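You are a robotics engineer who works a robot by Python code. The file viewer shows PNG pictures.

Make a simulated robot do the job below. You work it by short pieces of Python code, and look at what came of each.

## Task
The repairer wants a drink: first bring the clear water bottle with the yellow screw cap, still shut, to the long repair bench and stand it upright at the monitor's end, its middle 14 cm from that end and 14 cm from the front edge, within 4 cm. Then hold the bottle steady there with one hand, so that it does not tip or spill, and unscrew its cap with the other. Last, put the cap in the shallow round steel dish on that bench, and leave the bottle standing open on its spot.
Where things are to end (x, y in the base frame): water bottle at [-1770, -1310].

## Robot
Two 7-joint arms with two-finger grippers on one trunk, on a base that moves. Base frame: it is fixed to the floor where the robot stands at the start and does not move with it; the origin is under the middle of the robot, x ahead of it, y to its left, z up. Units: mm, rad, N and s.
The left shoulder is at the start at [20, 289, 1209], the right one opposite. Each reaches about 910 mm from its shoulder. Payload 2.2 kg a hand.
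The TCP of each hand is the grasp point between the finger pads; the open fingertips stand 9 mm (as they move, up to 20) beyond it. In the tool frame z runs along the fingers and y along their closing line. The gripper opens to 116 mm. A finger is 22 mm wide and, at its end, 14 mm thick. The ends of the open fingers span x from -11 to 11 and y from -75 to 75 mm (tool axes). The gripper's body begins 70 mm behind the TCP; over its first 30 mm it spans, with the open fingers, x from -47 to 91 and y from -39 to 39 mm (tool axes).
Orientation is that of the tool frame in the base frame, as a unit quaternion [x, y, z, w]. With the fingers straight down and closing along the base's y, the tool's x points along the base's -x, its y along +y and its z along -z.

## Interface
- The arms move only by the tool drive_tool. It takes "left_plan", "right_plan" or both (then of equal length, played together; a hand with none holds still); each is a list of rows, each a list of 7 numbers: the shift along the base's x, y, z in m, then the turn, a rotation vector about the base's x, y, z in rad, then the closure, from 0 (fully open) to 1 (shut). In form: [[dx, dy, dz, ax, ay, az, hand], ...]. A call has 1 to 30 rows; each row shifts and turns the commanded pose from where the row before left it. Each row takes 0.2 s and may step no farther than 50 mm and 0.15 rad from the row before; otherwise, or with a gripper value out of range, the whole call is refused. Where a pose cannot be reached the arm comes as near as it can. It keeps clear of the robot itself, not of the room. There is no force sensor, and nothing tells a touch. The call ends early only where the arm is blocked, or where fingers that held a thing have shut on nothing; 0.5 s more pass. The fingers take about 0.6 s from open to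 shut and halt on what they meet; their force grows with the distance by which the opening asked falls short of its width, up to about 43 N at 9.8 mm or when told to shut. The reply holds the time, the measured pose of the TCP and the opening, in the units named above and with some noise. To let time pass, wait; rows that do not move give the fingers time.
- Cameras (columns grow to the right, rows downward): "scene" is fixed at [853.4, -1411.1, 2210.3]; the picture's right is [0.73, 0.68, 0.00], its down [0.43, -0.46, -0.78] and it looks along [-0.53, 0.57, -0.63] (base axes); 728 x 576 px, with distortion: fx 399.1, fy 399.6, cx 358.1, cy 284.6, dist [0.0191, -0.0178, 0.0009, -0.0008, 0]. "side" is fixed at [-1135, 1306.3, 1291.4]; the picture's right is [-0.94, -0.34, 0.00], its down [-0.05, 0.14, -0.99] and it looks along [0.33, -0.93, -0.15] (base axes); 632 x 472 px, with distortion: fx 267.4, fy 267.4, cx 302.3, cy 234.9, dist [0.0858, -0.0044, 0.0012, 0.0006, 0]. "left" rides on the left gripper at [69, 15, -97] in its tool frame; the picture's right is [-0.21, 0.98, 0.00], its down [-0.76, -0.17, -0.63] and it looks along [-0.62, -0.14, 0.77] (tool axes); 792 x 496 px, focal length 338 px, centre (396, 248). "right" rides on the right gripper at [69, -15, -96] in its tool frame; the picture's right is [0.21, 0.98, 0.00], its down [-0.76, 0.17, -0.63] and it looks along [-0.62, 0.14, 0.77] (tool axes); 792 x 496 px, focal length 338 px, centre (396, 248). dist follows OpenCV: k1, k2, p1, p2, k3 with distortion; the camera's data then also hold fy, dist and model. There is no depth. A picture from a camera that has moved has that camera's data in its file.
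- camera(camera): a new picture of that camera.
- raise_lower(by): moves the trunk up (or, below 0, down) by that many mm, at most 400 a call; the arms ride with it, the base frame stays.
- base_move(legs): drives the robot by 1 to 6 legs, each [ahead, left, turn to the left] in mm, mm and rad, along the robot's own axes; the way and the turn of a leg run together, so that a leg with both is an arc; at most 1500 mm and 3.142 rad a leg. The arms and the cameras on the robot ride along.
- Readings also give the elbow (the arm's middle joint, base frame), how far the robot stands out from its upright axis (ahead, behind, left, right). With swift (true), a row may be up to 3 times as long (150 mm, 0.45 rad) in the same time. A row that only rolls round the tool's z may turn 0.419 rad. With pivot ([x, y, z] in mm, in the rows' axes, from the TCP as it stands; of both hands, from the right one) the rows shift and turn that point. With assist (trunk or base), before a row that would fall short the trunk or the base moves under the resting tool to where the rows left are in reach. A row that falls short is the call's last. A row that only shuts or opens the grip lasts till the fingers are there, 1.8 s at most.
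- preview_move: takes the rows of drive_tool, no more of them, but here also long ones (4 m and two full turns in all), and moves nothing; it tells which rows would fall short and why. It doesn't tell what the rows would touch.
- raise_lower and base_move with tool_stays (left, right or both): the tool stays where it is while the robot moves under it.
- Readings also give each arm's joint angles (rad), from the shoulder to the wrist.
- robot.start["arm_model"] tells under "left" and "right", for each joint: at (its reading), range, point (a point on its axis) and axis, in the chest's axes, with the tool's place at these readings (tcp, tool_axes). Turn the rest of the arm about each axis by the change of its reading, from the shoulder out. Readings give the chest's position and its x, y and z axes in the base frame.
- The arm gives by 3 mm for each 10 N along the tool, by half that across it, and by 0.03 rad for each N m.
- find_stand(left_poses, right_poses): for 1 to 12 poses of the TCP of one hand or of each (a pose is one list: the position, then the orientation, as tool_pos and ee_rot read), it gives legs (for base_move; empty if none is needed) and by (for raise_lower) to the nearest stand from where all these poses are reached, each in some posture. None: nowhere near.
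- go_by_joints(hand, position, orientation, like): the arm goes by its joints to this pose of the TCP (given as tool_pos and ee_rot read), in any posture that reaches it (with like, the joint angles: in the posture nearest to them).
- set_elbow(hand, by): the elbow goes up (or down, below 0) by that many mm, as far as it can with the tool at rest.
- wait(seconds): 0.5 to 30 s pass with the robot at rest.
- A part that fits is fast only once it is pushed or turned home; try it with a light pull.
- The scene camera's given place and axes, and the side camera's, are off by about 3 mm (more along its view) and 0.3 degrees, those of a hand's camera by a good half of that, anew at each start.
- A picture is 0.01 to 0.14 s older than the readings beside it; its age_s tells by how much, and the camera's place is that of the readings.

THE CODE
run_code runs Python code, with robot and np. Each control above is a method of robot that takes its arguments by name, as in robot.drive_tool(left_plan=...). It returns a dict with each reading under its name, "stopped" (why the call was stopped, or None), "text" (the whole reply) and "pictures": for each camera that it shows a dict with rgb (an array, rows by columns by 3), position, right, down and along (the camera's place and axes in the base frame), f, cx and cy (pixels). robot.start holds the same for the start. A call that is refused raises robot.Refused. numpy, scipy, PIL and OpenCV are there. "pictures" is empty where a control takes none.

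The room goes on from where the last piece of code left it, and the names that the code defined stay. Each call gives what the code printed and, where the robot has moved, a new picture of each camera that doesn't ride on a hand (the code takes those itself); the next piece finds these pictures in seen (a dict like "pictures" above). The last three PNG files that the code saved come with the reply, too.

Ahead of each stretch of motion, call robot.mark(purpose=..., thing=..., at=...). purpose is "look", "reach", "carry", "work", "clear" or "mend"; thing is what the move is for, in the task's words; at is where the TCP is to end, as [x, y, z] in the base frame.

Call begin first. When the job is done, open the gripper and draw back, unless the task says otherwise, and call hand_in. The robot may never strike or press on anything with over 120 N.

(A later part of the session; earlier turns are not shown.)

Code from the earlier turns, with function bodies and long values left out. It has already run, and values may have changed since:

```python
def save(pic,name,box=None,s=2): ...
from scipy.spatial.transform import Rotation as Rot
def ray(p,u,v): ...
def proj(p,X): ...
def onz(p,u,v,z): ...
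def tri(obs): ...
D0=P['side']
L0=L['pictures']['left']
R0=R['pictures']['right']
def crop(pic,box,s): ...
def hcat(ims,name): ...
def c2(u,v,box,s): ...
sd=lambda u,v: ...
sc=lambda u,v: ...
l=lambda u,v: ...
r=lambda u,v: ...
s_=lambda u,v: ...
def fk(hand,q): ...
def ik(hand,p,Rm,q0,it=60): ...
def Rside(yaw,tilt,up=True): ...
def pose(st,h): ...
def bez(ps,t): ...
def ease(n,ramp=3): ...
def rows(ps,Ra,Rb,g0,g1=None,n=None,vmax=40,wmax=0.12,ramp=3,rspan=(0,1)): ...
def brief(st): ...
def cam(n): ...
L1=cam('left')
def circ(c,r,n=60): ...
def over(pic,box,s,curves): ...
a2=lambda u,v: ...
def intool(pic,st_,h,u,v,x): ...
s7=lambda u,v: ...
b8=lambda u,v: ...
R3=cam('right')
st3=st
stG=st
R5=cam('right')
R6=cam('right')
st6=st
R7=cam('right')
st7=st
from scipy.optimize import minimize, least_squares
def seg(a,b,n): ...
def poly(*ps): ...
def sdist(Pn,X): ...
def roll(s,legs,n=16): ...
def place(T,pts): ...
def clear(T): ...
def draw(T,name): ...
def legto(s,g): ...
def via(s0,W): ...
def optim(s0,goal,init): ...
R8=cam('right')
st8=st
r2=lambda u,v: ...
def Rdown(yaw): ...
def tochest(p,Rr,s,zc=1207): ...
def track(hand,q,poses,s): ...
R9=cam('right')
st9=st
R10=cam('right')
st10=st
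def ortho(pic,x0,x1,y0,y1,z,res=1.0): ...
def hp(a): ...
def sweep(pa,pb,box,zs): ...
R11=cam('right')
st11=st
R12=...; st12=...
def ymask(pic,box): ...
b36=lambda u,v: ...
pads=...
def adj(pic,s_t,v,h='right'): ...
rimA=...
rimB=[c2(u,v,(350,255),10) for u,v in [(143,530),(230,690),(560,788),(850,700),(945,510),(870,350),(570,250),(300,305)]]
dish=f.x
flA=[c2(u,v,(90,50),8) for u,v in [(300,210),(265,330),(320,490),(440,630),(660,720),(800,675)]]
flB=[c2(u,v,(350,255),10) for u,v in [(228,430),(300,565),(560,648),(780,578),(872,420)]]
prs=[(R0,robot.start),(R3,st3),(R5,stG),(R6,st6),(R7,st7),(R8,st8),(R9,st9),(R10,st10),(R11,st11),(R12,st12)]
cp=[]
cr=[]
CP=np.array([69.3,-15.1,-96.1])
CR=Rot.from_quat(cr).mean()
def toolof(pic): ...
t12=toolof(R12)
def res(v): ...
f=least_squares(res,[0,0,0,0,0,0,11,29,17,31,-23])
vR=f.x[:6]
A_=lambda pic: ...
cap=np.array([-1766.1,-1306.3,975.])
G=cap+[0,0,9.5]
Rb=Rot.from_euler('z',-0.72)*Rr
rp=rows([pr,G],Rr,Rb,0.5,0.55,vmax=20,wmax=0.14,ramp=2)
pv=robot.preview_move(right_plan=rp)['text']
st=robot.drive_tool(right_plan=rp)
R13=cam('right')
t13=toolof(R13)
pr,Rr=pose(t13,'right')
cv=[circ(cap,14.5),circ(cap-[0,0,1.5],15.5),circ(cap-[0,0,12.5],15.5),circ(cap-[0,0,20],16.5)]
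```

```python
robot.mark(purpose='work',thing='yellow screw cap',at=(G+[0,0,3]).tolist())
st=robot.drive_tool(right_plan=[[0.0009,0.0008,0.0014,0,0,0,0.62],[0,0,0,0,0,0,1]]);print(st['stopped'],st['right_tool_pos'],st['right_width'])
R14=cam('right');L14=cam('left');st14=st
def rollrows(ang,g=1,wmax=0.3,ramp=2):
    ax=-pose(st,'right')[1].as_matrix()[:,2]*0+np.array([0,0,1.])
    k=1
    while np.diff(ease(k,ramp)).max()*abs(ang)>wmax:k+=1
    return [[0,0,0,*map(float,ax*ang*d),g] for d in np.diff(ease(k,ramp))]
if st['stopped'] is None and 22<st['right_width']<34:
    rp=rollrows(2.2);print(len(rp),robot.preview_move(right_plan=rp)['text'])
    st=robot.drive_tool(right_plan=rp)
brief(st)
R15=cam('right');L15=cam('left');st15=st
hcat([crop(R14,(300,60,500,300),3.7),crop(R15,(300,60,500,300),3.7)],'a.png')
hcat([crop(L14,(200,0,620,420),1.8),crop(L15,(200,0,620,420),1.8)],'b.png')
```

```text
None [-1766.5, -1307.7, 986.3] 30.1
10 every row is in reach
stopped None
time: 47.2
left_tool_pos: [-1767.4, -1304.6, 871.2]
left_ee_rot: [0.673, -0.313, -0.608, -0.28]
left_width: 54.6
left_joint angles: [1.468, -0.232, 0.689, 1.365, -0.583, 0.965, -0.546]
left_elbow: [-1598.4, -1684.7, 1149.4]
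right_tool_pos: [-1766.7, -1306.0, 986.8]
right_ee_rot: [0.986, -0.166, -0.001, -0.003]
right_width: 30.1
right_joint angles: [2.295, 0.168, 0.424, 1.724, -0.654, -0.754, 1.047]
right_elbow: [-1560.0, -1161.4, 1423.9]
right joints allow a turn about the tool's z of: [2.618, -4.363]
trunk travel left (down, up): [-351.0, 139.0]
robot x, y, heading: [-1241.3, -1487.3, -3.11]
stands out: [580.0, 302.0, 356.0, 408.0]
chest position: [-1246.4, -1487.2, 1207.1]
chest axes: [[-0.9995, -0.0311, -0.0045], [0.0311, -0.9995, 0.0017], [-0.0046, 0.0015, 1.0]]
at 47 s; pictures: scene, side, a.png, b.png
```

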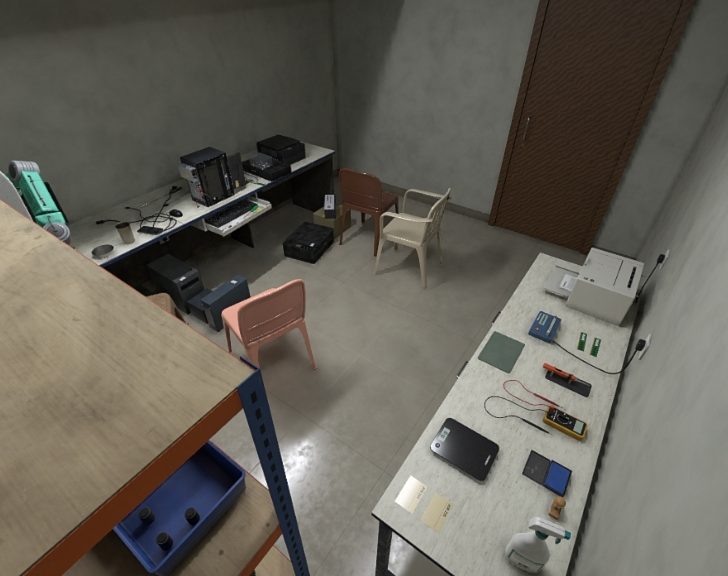

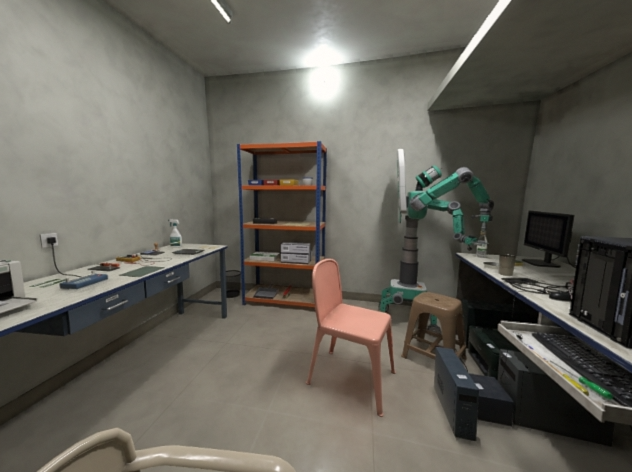

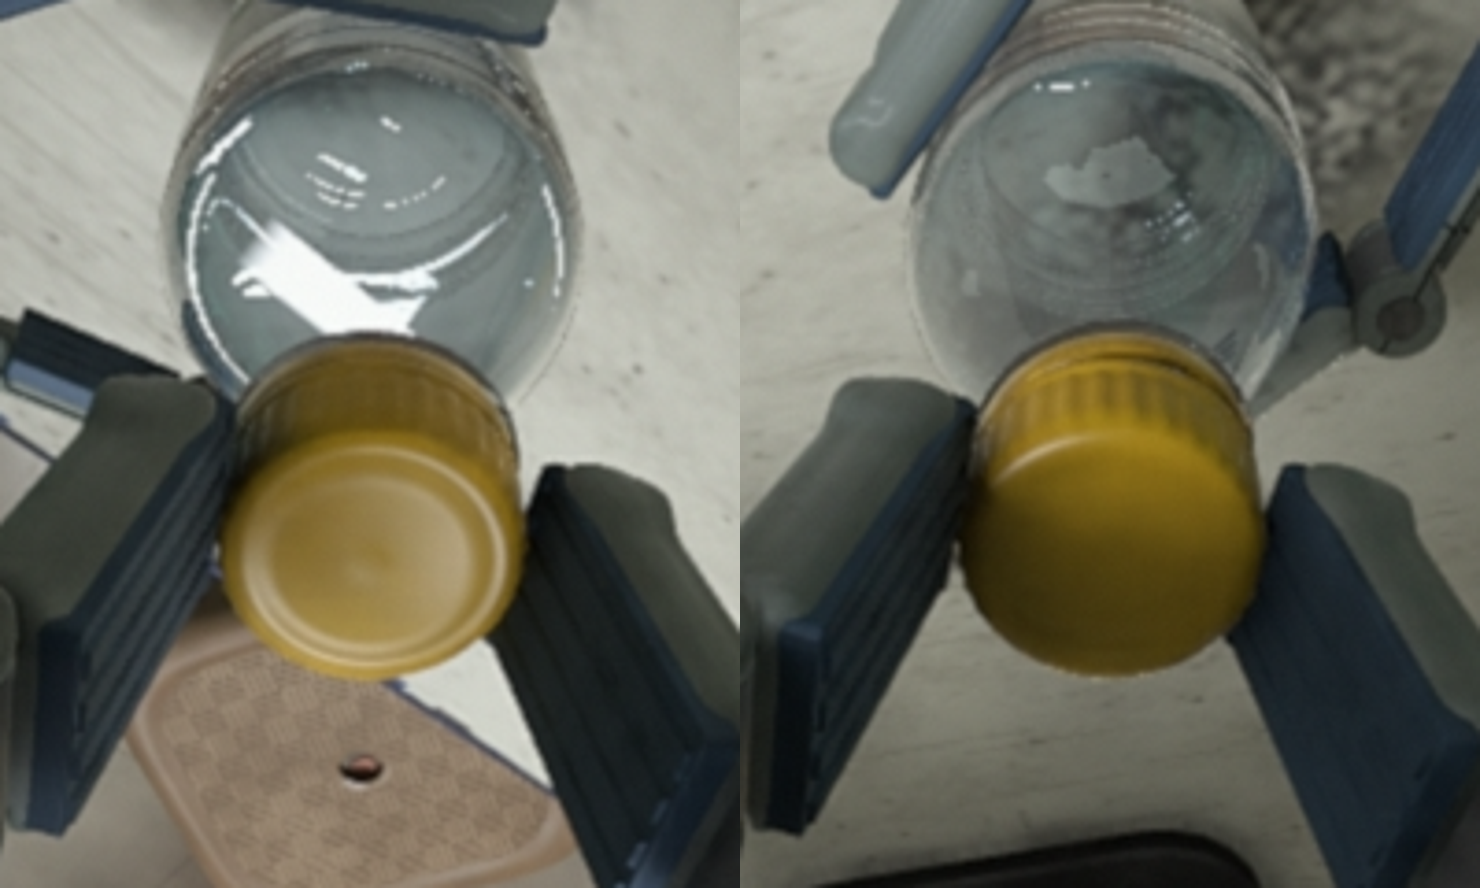

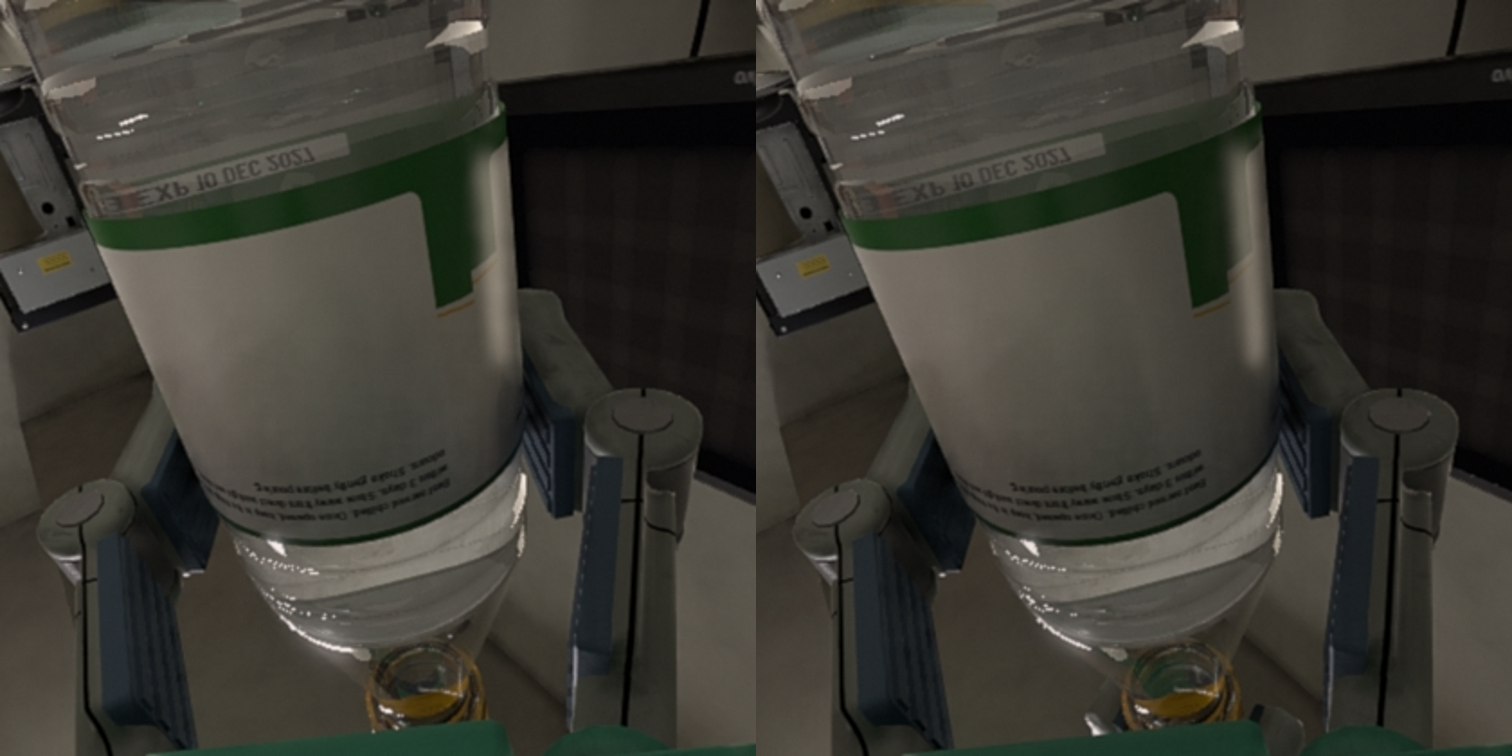

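```python
rp=rollrows(3.95,wmax=0.32);print([round(r_[5],2) for r_ in rp])
rp[0][2]=0.0015;rp[-1][2]=0.0015
pv=robot.preview_move(right_plan=rp)['text'];print(pv)
if pv=='every row is in reach':
    st=robot.drive_tool(right_plan=rp);brief(st)
    R16=cam('right');L16=cam('left');st16=st
    hcat([crop(R14,(340,120,460,260),4.2),crop(R15,(340,120,460,260),4.2),crop(R16,(340,120,460,260),4.2)],'a.png')
    hcat([crop(L15,(200,0,620,420),1.8),crop(L16,(200,0,620,420),1.8)],'b.png');save(R16,'r.png',s=1.5)
```

```text
[0.09, 0.24, 0.3, 0.3, 0.3, 0.3, 0.3, 0.3, 0.3, 0.3, 0.3, 0.3, 0.3, 0.24, 0.09]
every row is in reach
stopped None
time: 50.7
left_tool_pos: [-1767.4, -1304.7, 872.5]
left_ee_rot: [0.674, -0.312, -0.606, -0.284]
left_width: 54.6
left_joint angles: [1.471, -0.229, 0.691, 1.368, -0.585, 0.962, -0.539]
left_elbow: [-1602.1, -1685.6, 1150.0]
right_tool_pos: [-1766.2, -1306.9, 989.2]
right_ee_rot: [-0.233, 0.972, -0.003, 0.0]
right_width: 30.1
right_joint angles: [1.986, 0.529, 0.977, 1.728, -1.251, -1.162, -2.557]
right_elbow: [-1581.2, -1050.4, 1325.7]
right joints allow a turn about the tool's z of: [6.283, -0.349]
trunk travel left (down, up): [-351.0, 139.0]
robot x, y, heading: [-1241.3, -1487.3, -3.11]
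stands out: [603.0, 302.0, 355.0, 534.0]
chest position: [-1246.5, -1486.7, 1206.0]
chest axes: [[-0.9995, -0.0311, -0.0047], [0.0311, -0.9995, 0.0022], [-0.0048, 0.002, 1.0]]
at 51 s; pictures: scene, side, a.png, b.png, r.png
```

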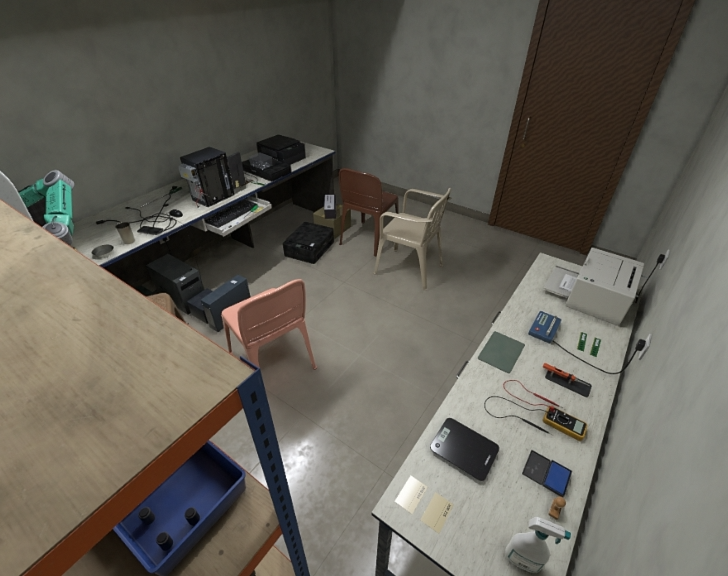

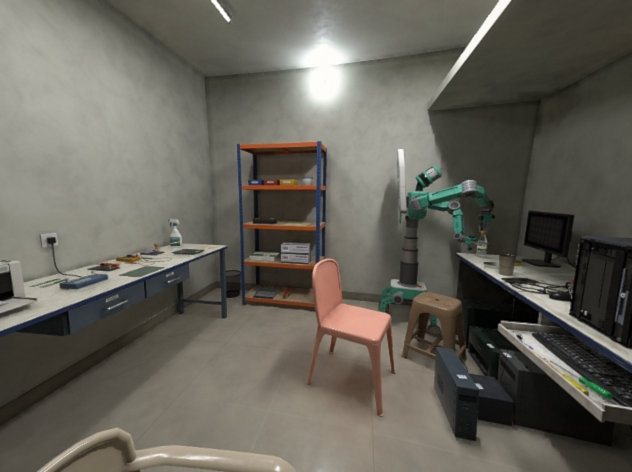

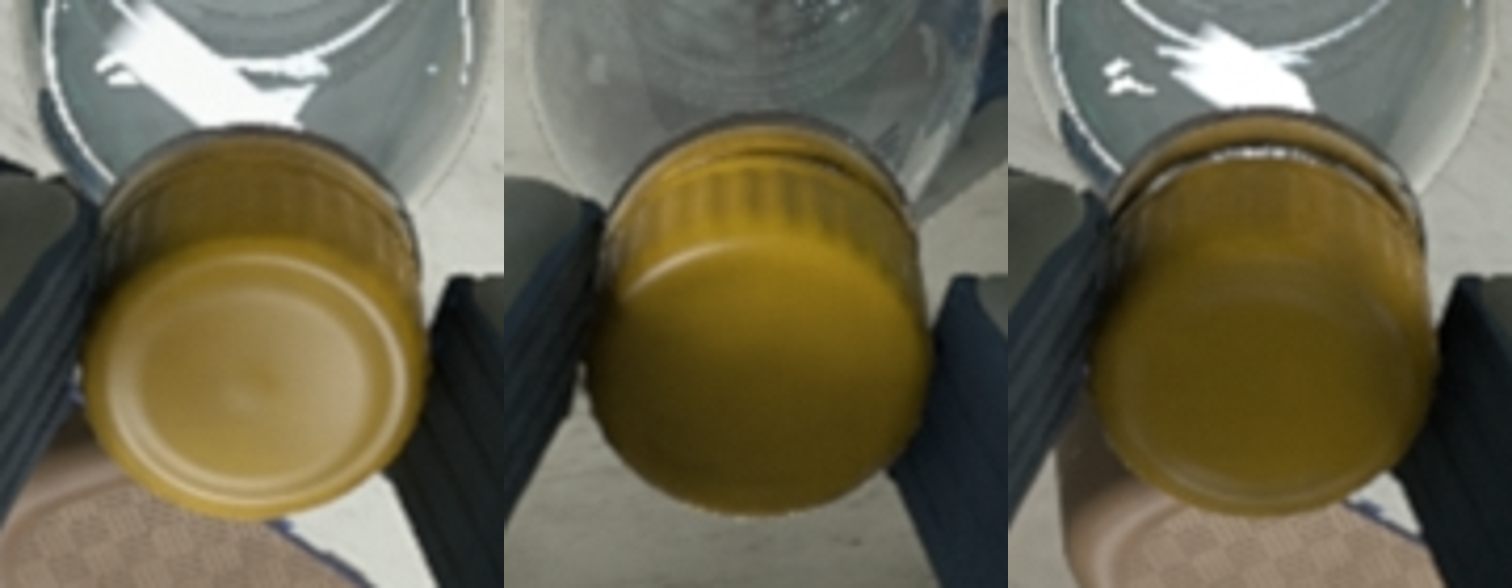

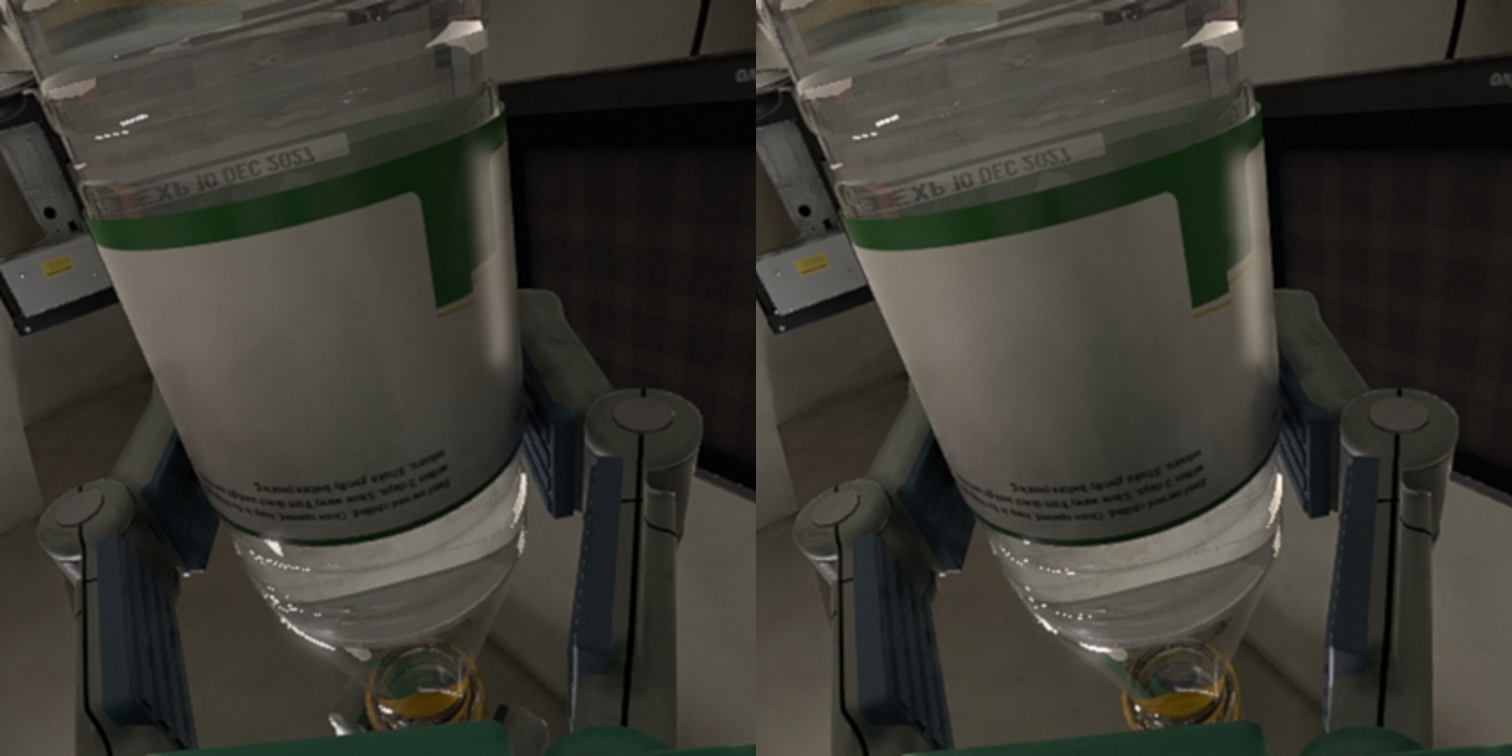

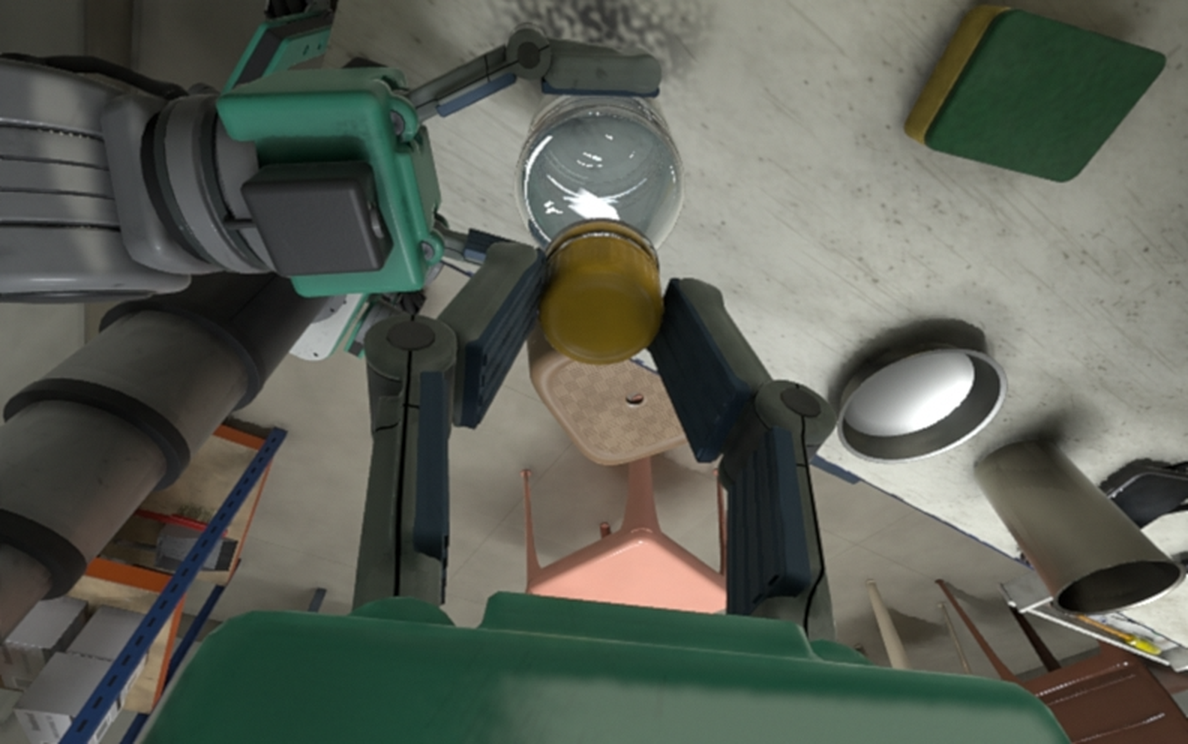

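```python
st=robot.drive_tool(right_plan=[[0,0,0.0025,0,0,0,1]]*2);brief(st)
R17=cam('right');L17=cam('left');st17=st
hcat([crop(R16,(340,110,460,260),5),crop(R17,(340,110,460,260),5)],'a.png')
hcat([crop(L16,(200,0,620,420),1.8),crop(L17,(200,0,620,420),1.8)],'b.png')
```

```text
stopped None
time: 51.4
left_tool_pos: [-1767.4, -1304.7, 872.5]
left_ee_rot: [0.674, -0.312, -0.606, -0.284]
left_width: 54.6
left_joint angles: [1.47, -0.229, 0.691, 1.367, -0.586, 0.962, -0.539]
left_elbow: [-1602.1, -1685.6, 1150.0]
right_tool_pos: [-1766.3, -1305.8, 992.9]
right_ee_rot: [-0.233, 0.973, -0.004, 0.0]
right_width: 30.1
right_joint angles: [1.981, 0.539, 0.997, 1.73, -1.257, -1.18, -2.553]
right_elbow: [-1580.4, -1045.2, 1323.6]
right joints allow a turn about the tool's z of: [6.283, -0.349]
trunk travel left (down, up): [-351.0, 139.0]
robot x, y, heading: [-1241.4, -1487.3, -3.11]
stands out: [603.0, 302.0, 355.0, 537.0]
chest position: [-1245.7, -1487.2, 1206.7]
chest axes: [[-0.9995, -0.0311, -0.0047], [0.0311, -0.9995, 0.0022], [-0.0048, 0.0021, 1.0]]
at 51 s; pictures: scene, side, a.png, b.png
```

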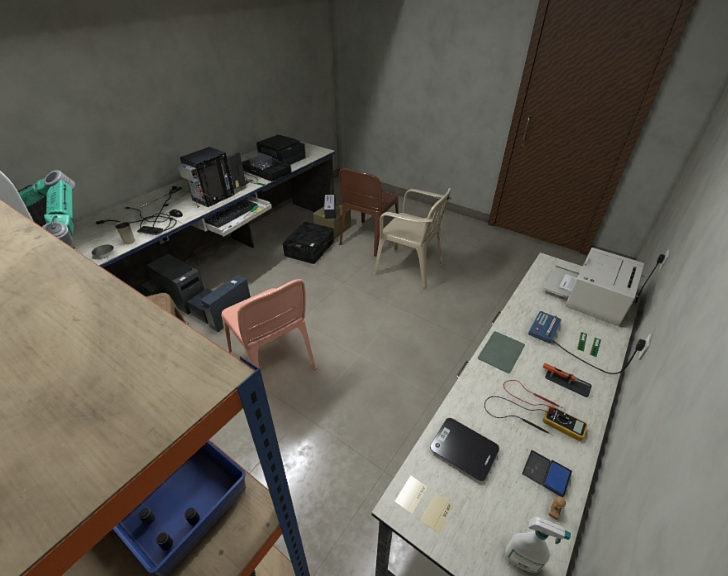

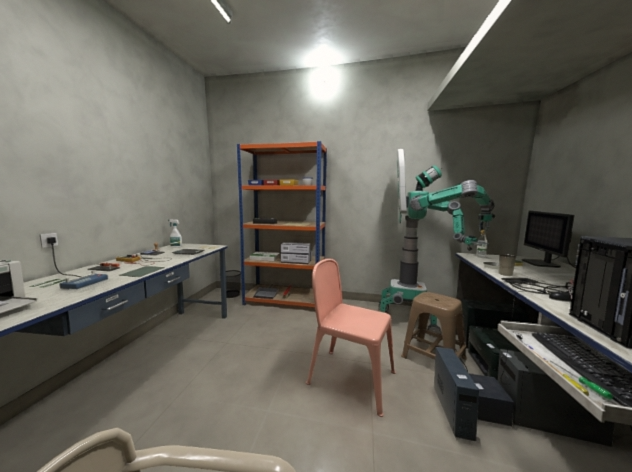

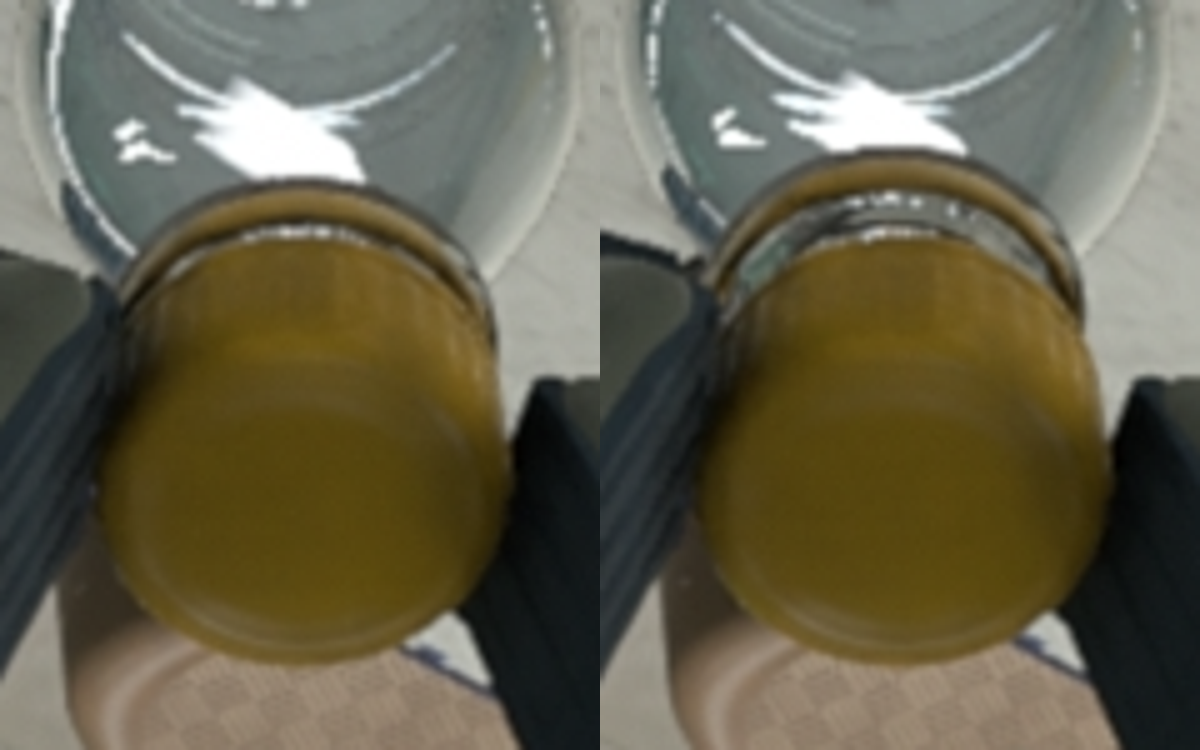

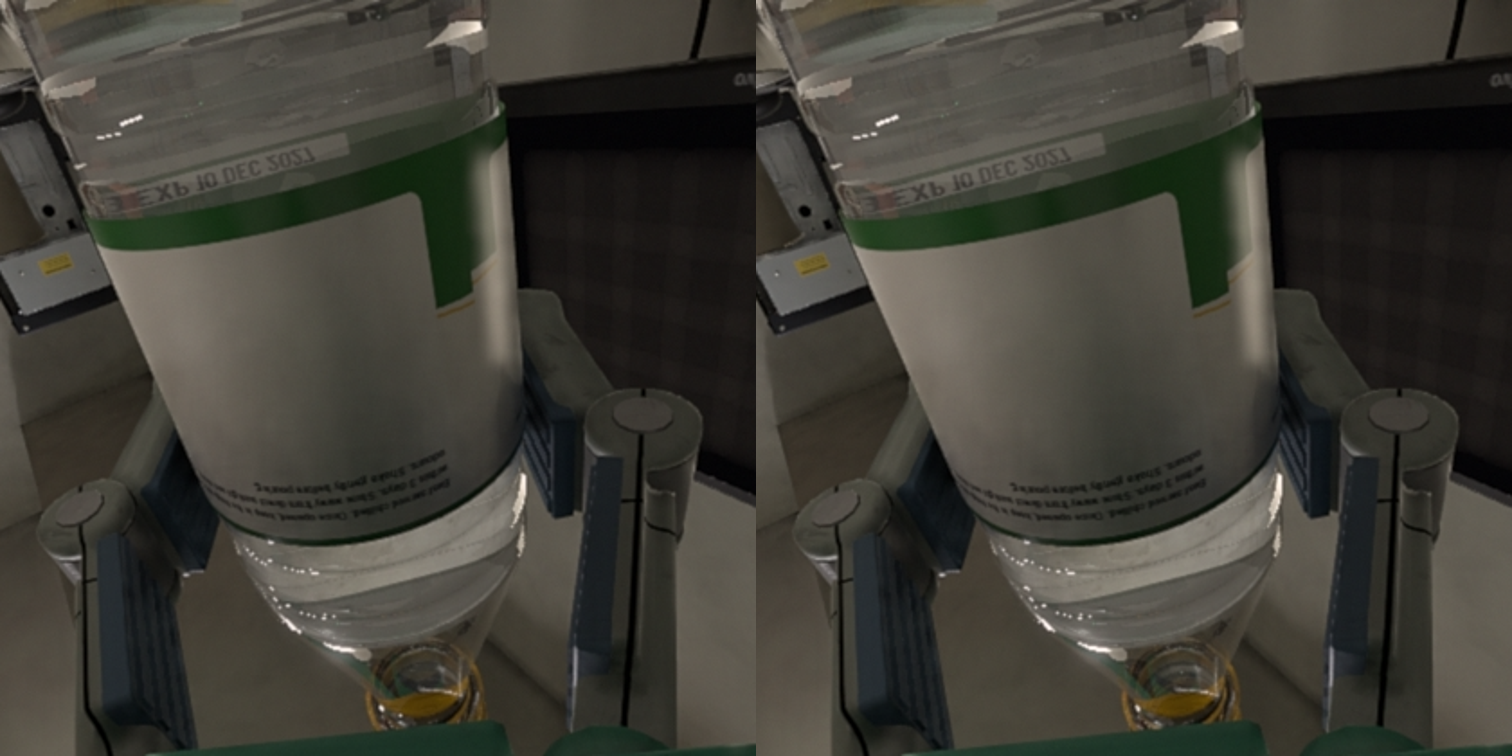

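```python
def res(v):
    return np.array([np.linalg.norm(onz(q,u,w_,v[2])[:2]-v[:2])-v[3] for q,rim in ((A_(R10),rimA),(A_(R12),rimB)) for u,w_ in rim])
f=least_squares(res,[-1760,-970,790,62]);print('dish rim',f.x,f.fun.round(1));dish=f.x
f=least_squares(lambda v:np.array([np.linalg.norm(onz(q,u,w_,v[0])[:2]-dish[:2])-v[1] for q,rim in((A_(R10),flA),(A_(R12),flB)) for u,w_ in rim]),[763,50]);print('floor',f.x,f.fun.round(1));fl=f.x
cv=[circ(dish[:3],dish[3]),circ([*dish[:2],fl[0]],fl[1]),circ([*dish[:2],760],fl[1]+2)]
def bright(p_,k=1.6): q=dict(p_);q['rgb']=255*(p_['rgb']/255.)**(1/k);return q
hcat([over(bright(A_(R17)),(540,195,690,320),5,cv),over(bright(A_(R12)),(350,255,460,345),7,cv)],'a.png')
over(A_(R15),(0,0,792,496),1.5,cv).save('b.png')
```

```text
dish rim [-1766.     -968.806   786.417    63.523] [-1.3 -0.9  0.8  2.5  3.2  0.7 -0.2 -0.4 -1.  -2.2  1.4  0.4 -1.9 -2.2 -3.3 -0.   1.6  2.7]
floor [765.272  51.909] [-0.6 -0.   0.4  2.2  1.5 -0.6  1.  -0.2 -0.6 -1.8 -1.2]
at 51 s; pictures: a.png, b.png
```

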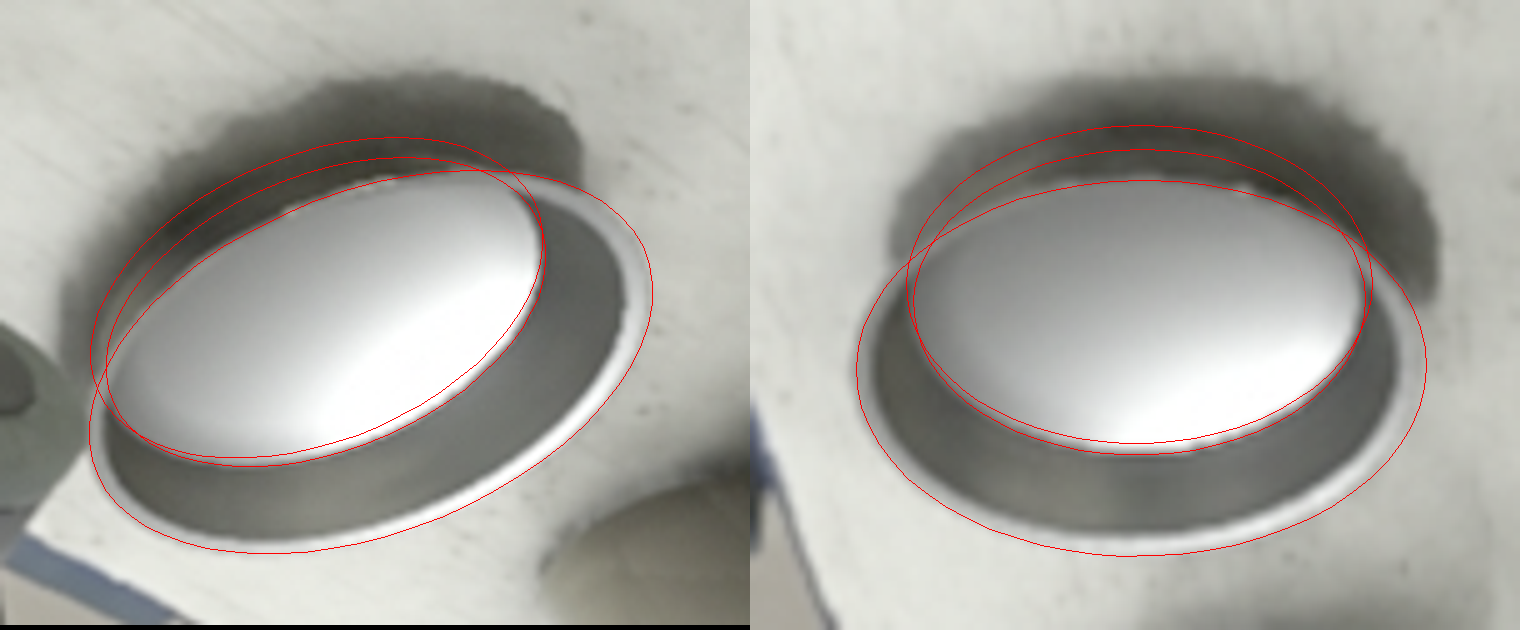

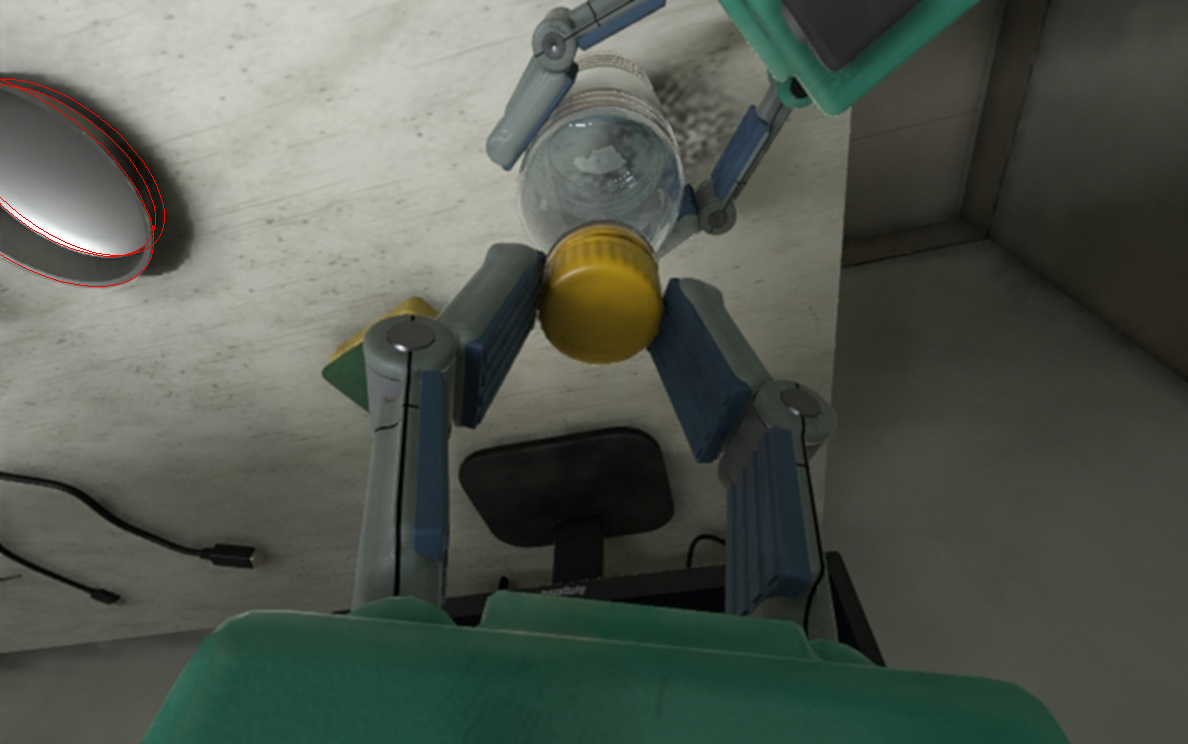

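```python
pr,Rr=pose(st,'right');D=np.array([-1765.5,-969,789.])
a=pr+[0,0,10]
rp=[[0,0,0.010,0,0,0,1]]+rows([a,a+[0,0,45],np.r_[D[:2],1030],np.r_[D[:2],900],D+[0,0,2]],Rr,Rot.from_euler('z',-0.9)*Rr,1,vmax=42,ramp=3,rspan=(0.03,0.85))+[[0,0,-0.002,0,0,0,1]]
print((pr+np.cumsum(np.array(rp)[:,:3],0)*1000).round())
pv=robot.preview_move(right_plan=rp)['text'];print(len(rp),pv)
if pv=='every row is in reach':
    robot.mark(purpose='carry',thing='yellow screw cap',at=D.tolist())
    st=robot.drive_tool(right_plan=rp);brief(st)
    R18=cam('right');L18=cam('left');st18=st
    over(A_(R18),(0,0,792,496),2,cv[:2]).save('a.png');save(L18,'l.png',s=1.5)
```

```text
[[-1766. -1306.  1003.]
 [-1766. -1302.  1010.]
 [-1766. -1283.  1018.]
 [-1766. -1250.  1022.]
 [-1766. -1210.  1021.]
 [-1766. -1171.  1016.]
 [-1766. -1133.  1008.]
 [-1766. -1096.   995.]
 [-1766. -1060.   978.]
 [-1766. -1028.   955.]
 [-1766. -1001.   926.]
 [-1766.  -983.   892.]
 [-1766.  -972.   854.]
 [-1766.  -969.   820.]
 [-1766.  -969.   799.]
 [-1766.  -969.   791.]
 [-1766.  -969.   789.]]
17 every row is in reach
stopped None
time: 55.3
left_tool_pos: [-1767.3, -1304.8, 872.4]
left_ee_rot: [0.675, -0.312, -0.606, -0.283]
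left_width: 54.6
left_joint angles: [1.471, -0.225, 0.691, 1.372, -0.588, 0.963, -0.538]
left_elbow: [-1599.4, -1689.7, 1150.4]
right_tool_pos: [-1764.4, -970.1, 788.1]
right_ee_rot: [0.213, 0.977, -0.003, 0.002]
right_width: 30.1
right_joint angles: [1.688, 0.972, 0.744, 1.375, -1.312, -0.873, -2.402]
right_elbow: [-1499.6, -918.2, 1212.2]
right joints allow a turn about the tool's z of: [6.283, -0.524]
trunk travel left (down, up): [-351.0, 139.0]
robot x, y, heading: [-1241.3, -1487.3, -3.11]
stands out: [604.0, 303.0, 353.0, 660.0]
chest position: [-1246.2, -1484.5, 1206.1]
chest axes: [[-0.9995, -0.0311, -0.0045], [0.0311, -0.9995, 0.004], [-0.0046, 0.0038, 1.0]]
at 55 s; pictures: scene, side, a.png, l.png
```

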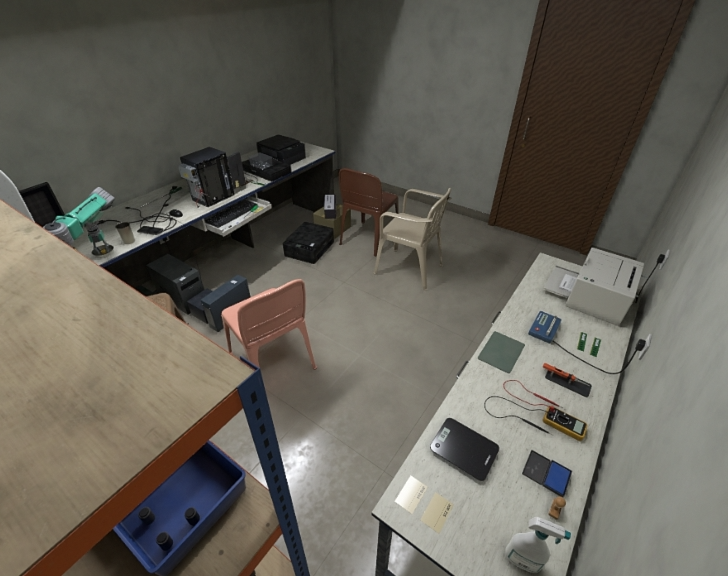

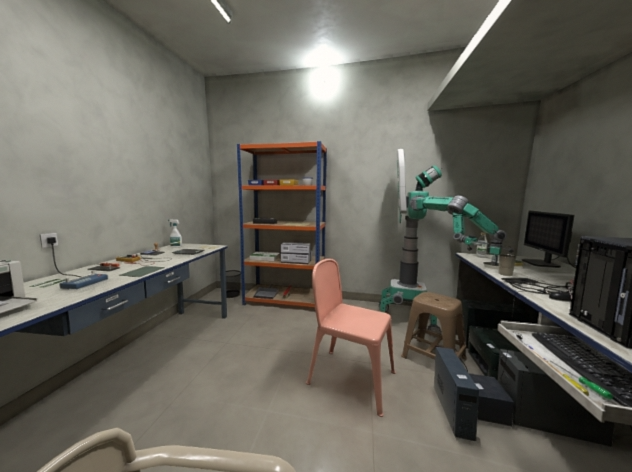

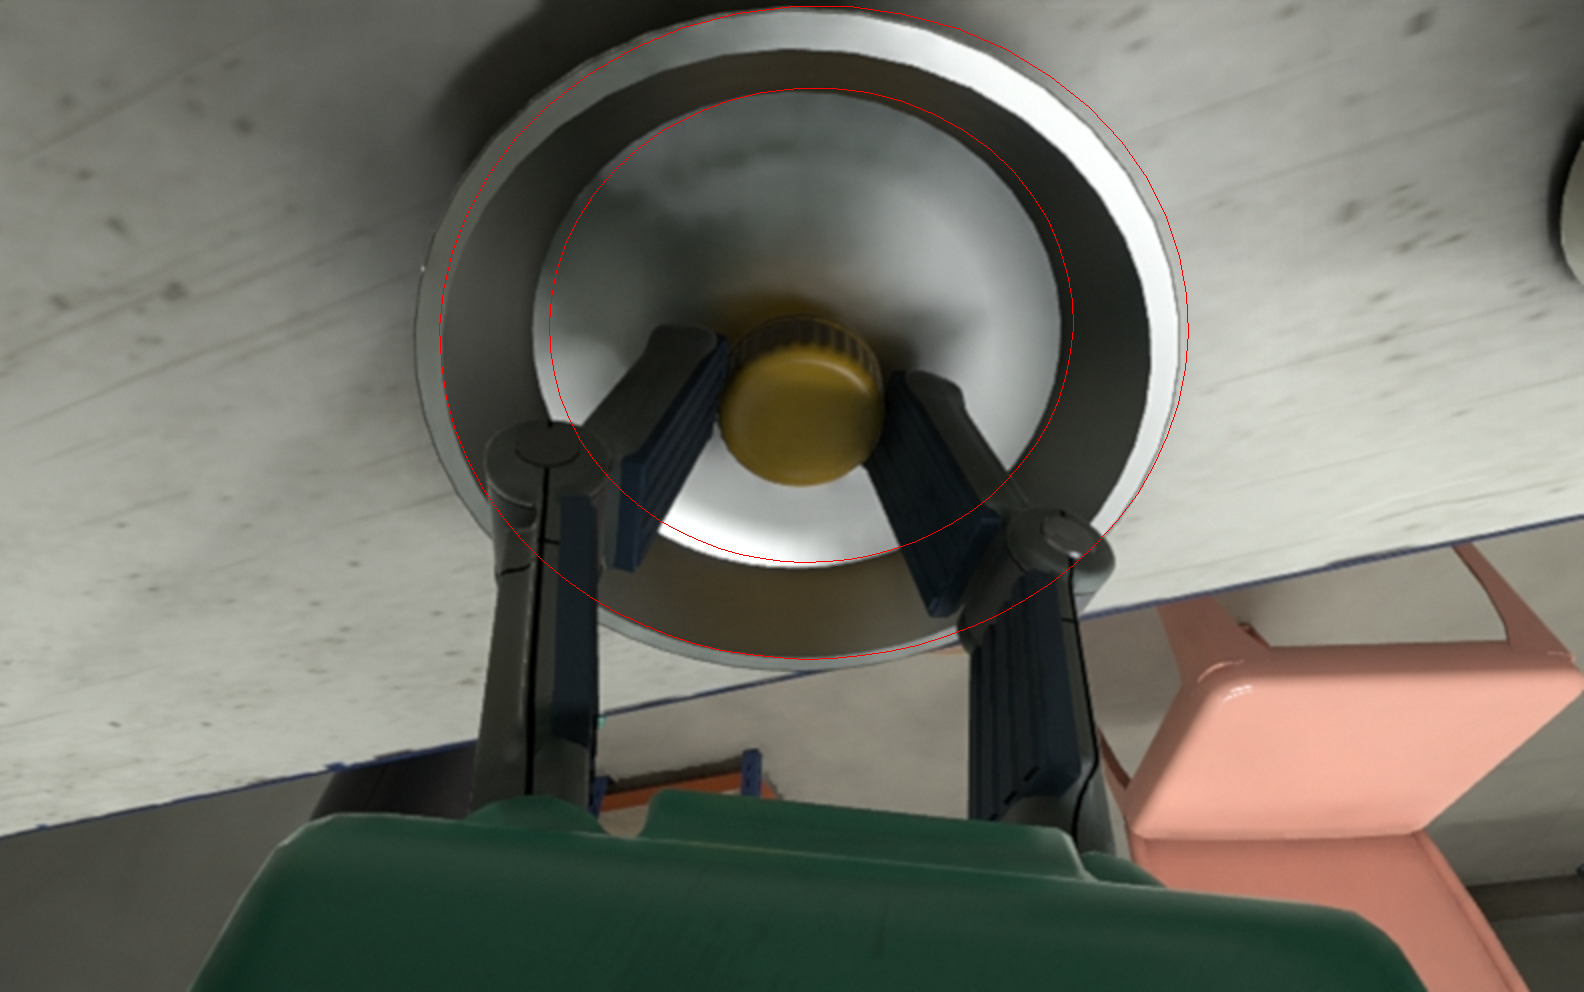

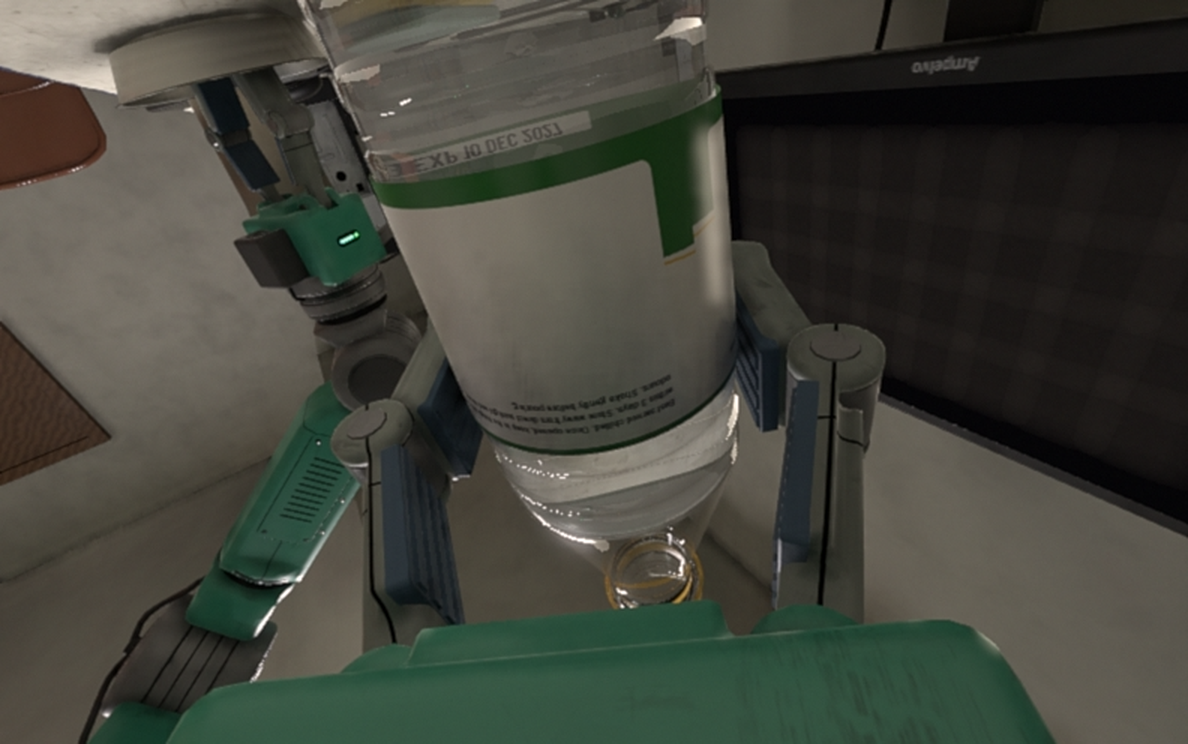

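```python
pr,Rr=pose(st,'right');pl,Rl=pose(st,'left');zl=Rl.as_matrix()[:,2]
Er=pr+[70,-20,190];El=pl-165*zl+[0,0,45]
rr=rows([pr,pr+[0,0,120],Er],Rr,Rr,0.55,n=9)
for i,r_ in enumerate(rr): r_[6]=0.55 if i<3 else 0.0
rp=[[0,0,0,0,0,0,0.55]]+rr
lp=[[0,0,0,0,0,0,0]]+rows([pl,pl-110*zl,El],Rl,Rl,0,n=9)
pv=robot.preview_move(left_plan=lp,right_plan=rp)['text'];print(pv)
if pv=='every row is in reach':
    robot.mark(purpose='clear',thing='yellow screw cap and water bottle',at=Er.tolist())
    st=robot.drive_tool(left_plan=lp,right_plan=rp);brief(st)
    R19=cam('right');L19=cam('left');D19=cam('side');st19=st
    save(R19,'r.png',s=1.5)
    bxy=cap[:2];over(L19,(0,0,792,496),1.8,[circ([*bxy,955],16.5),circ([*bxy,973],12.5),circ([*bxy,871],31.7),circ([*bxy,900],31)]).save('l.png')
    hcat([crop(D0,(390,190,590,380),3.8),crop(D19,(390,190,590,380),3.8)],'a.png')
```

```text
every row is in reach
stopped None
time: 58.5
left_tool_pos: [-1663.8, -1431.3, 934.3]
left_ee_rot: [0.673, -0.311, -0.608, -0.284]
left_width: 114.2
left_joint angles: [1.667, 0.035, 0.634, 2.053, -0.614, 1.304, -0.705]
left_elbow: [-1617.2, -1785.1, 1220.9]
right_tool_pos: [-1696.8, -989.0, 979.0]
right_ee_rot: [0.212, 0.977, -0.002, -0.002]
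right_width: 114.5
right_joint angles: [2.253, 1.286, 0.709, 1.854, -1.456, -1.326, -2.21]
right_elbow: [-1390.7, -861.0, 1269.4]
left joints allow a turn about the tool's z of: [1.396, -6.283]
right joints allow a turn about the tool's z of: [5.236, -0.698]
trunk travel left (down, up): [-351.0, 139.0]
robot x, y, heading: [-1241.3, -1487.3, -3.11]
stands out: [534.0, 303.0, 356.0, 712.0]
chest position: [-1245.4, -1485.6, 1208.6]
chest axes: [[-0.9995, -0.0312, -0.0036], [0.0311, -0.9995, 0.0031], [-0.0037, 0.003, 1.0]]
at 59 s; pictures: scene, side, r.png, l.png, a.png
```

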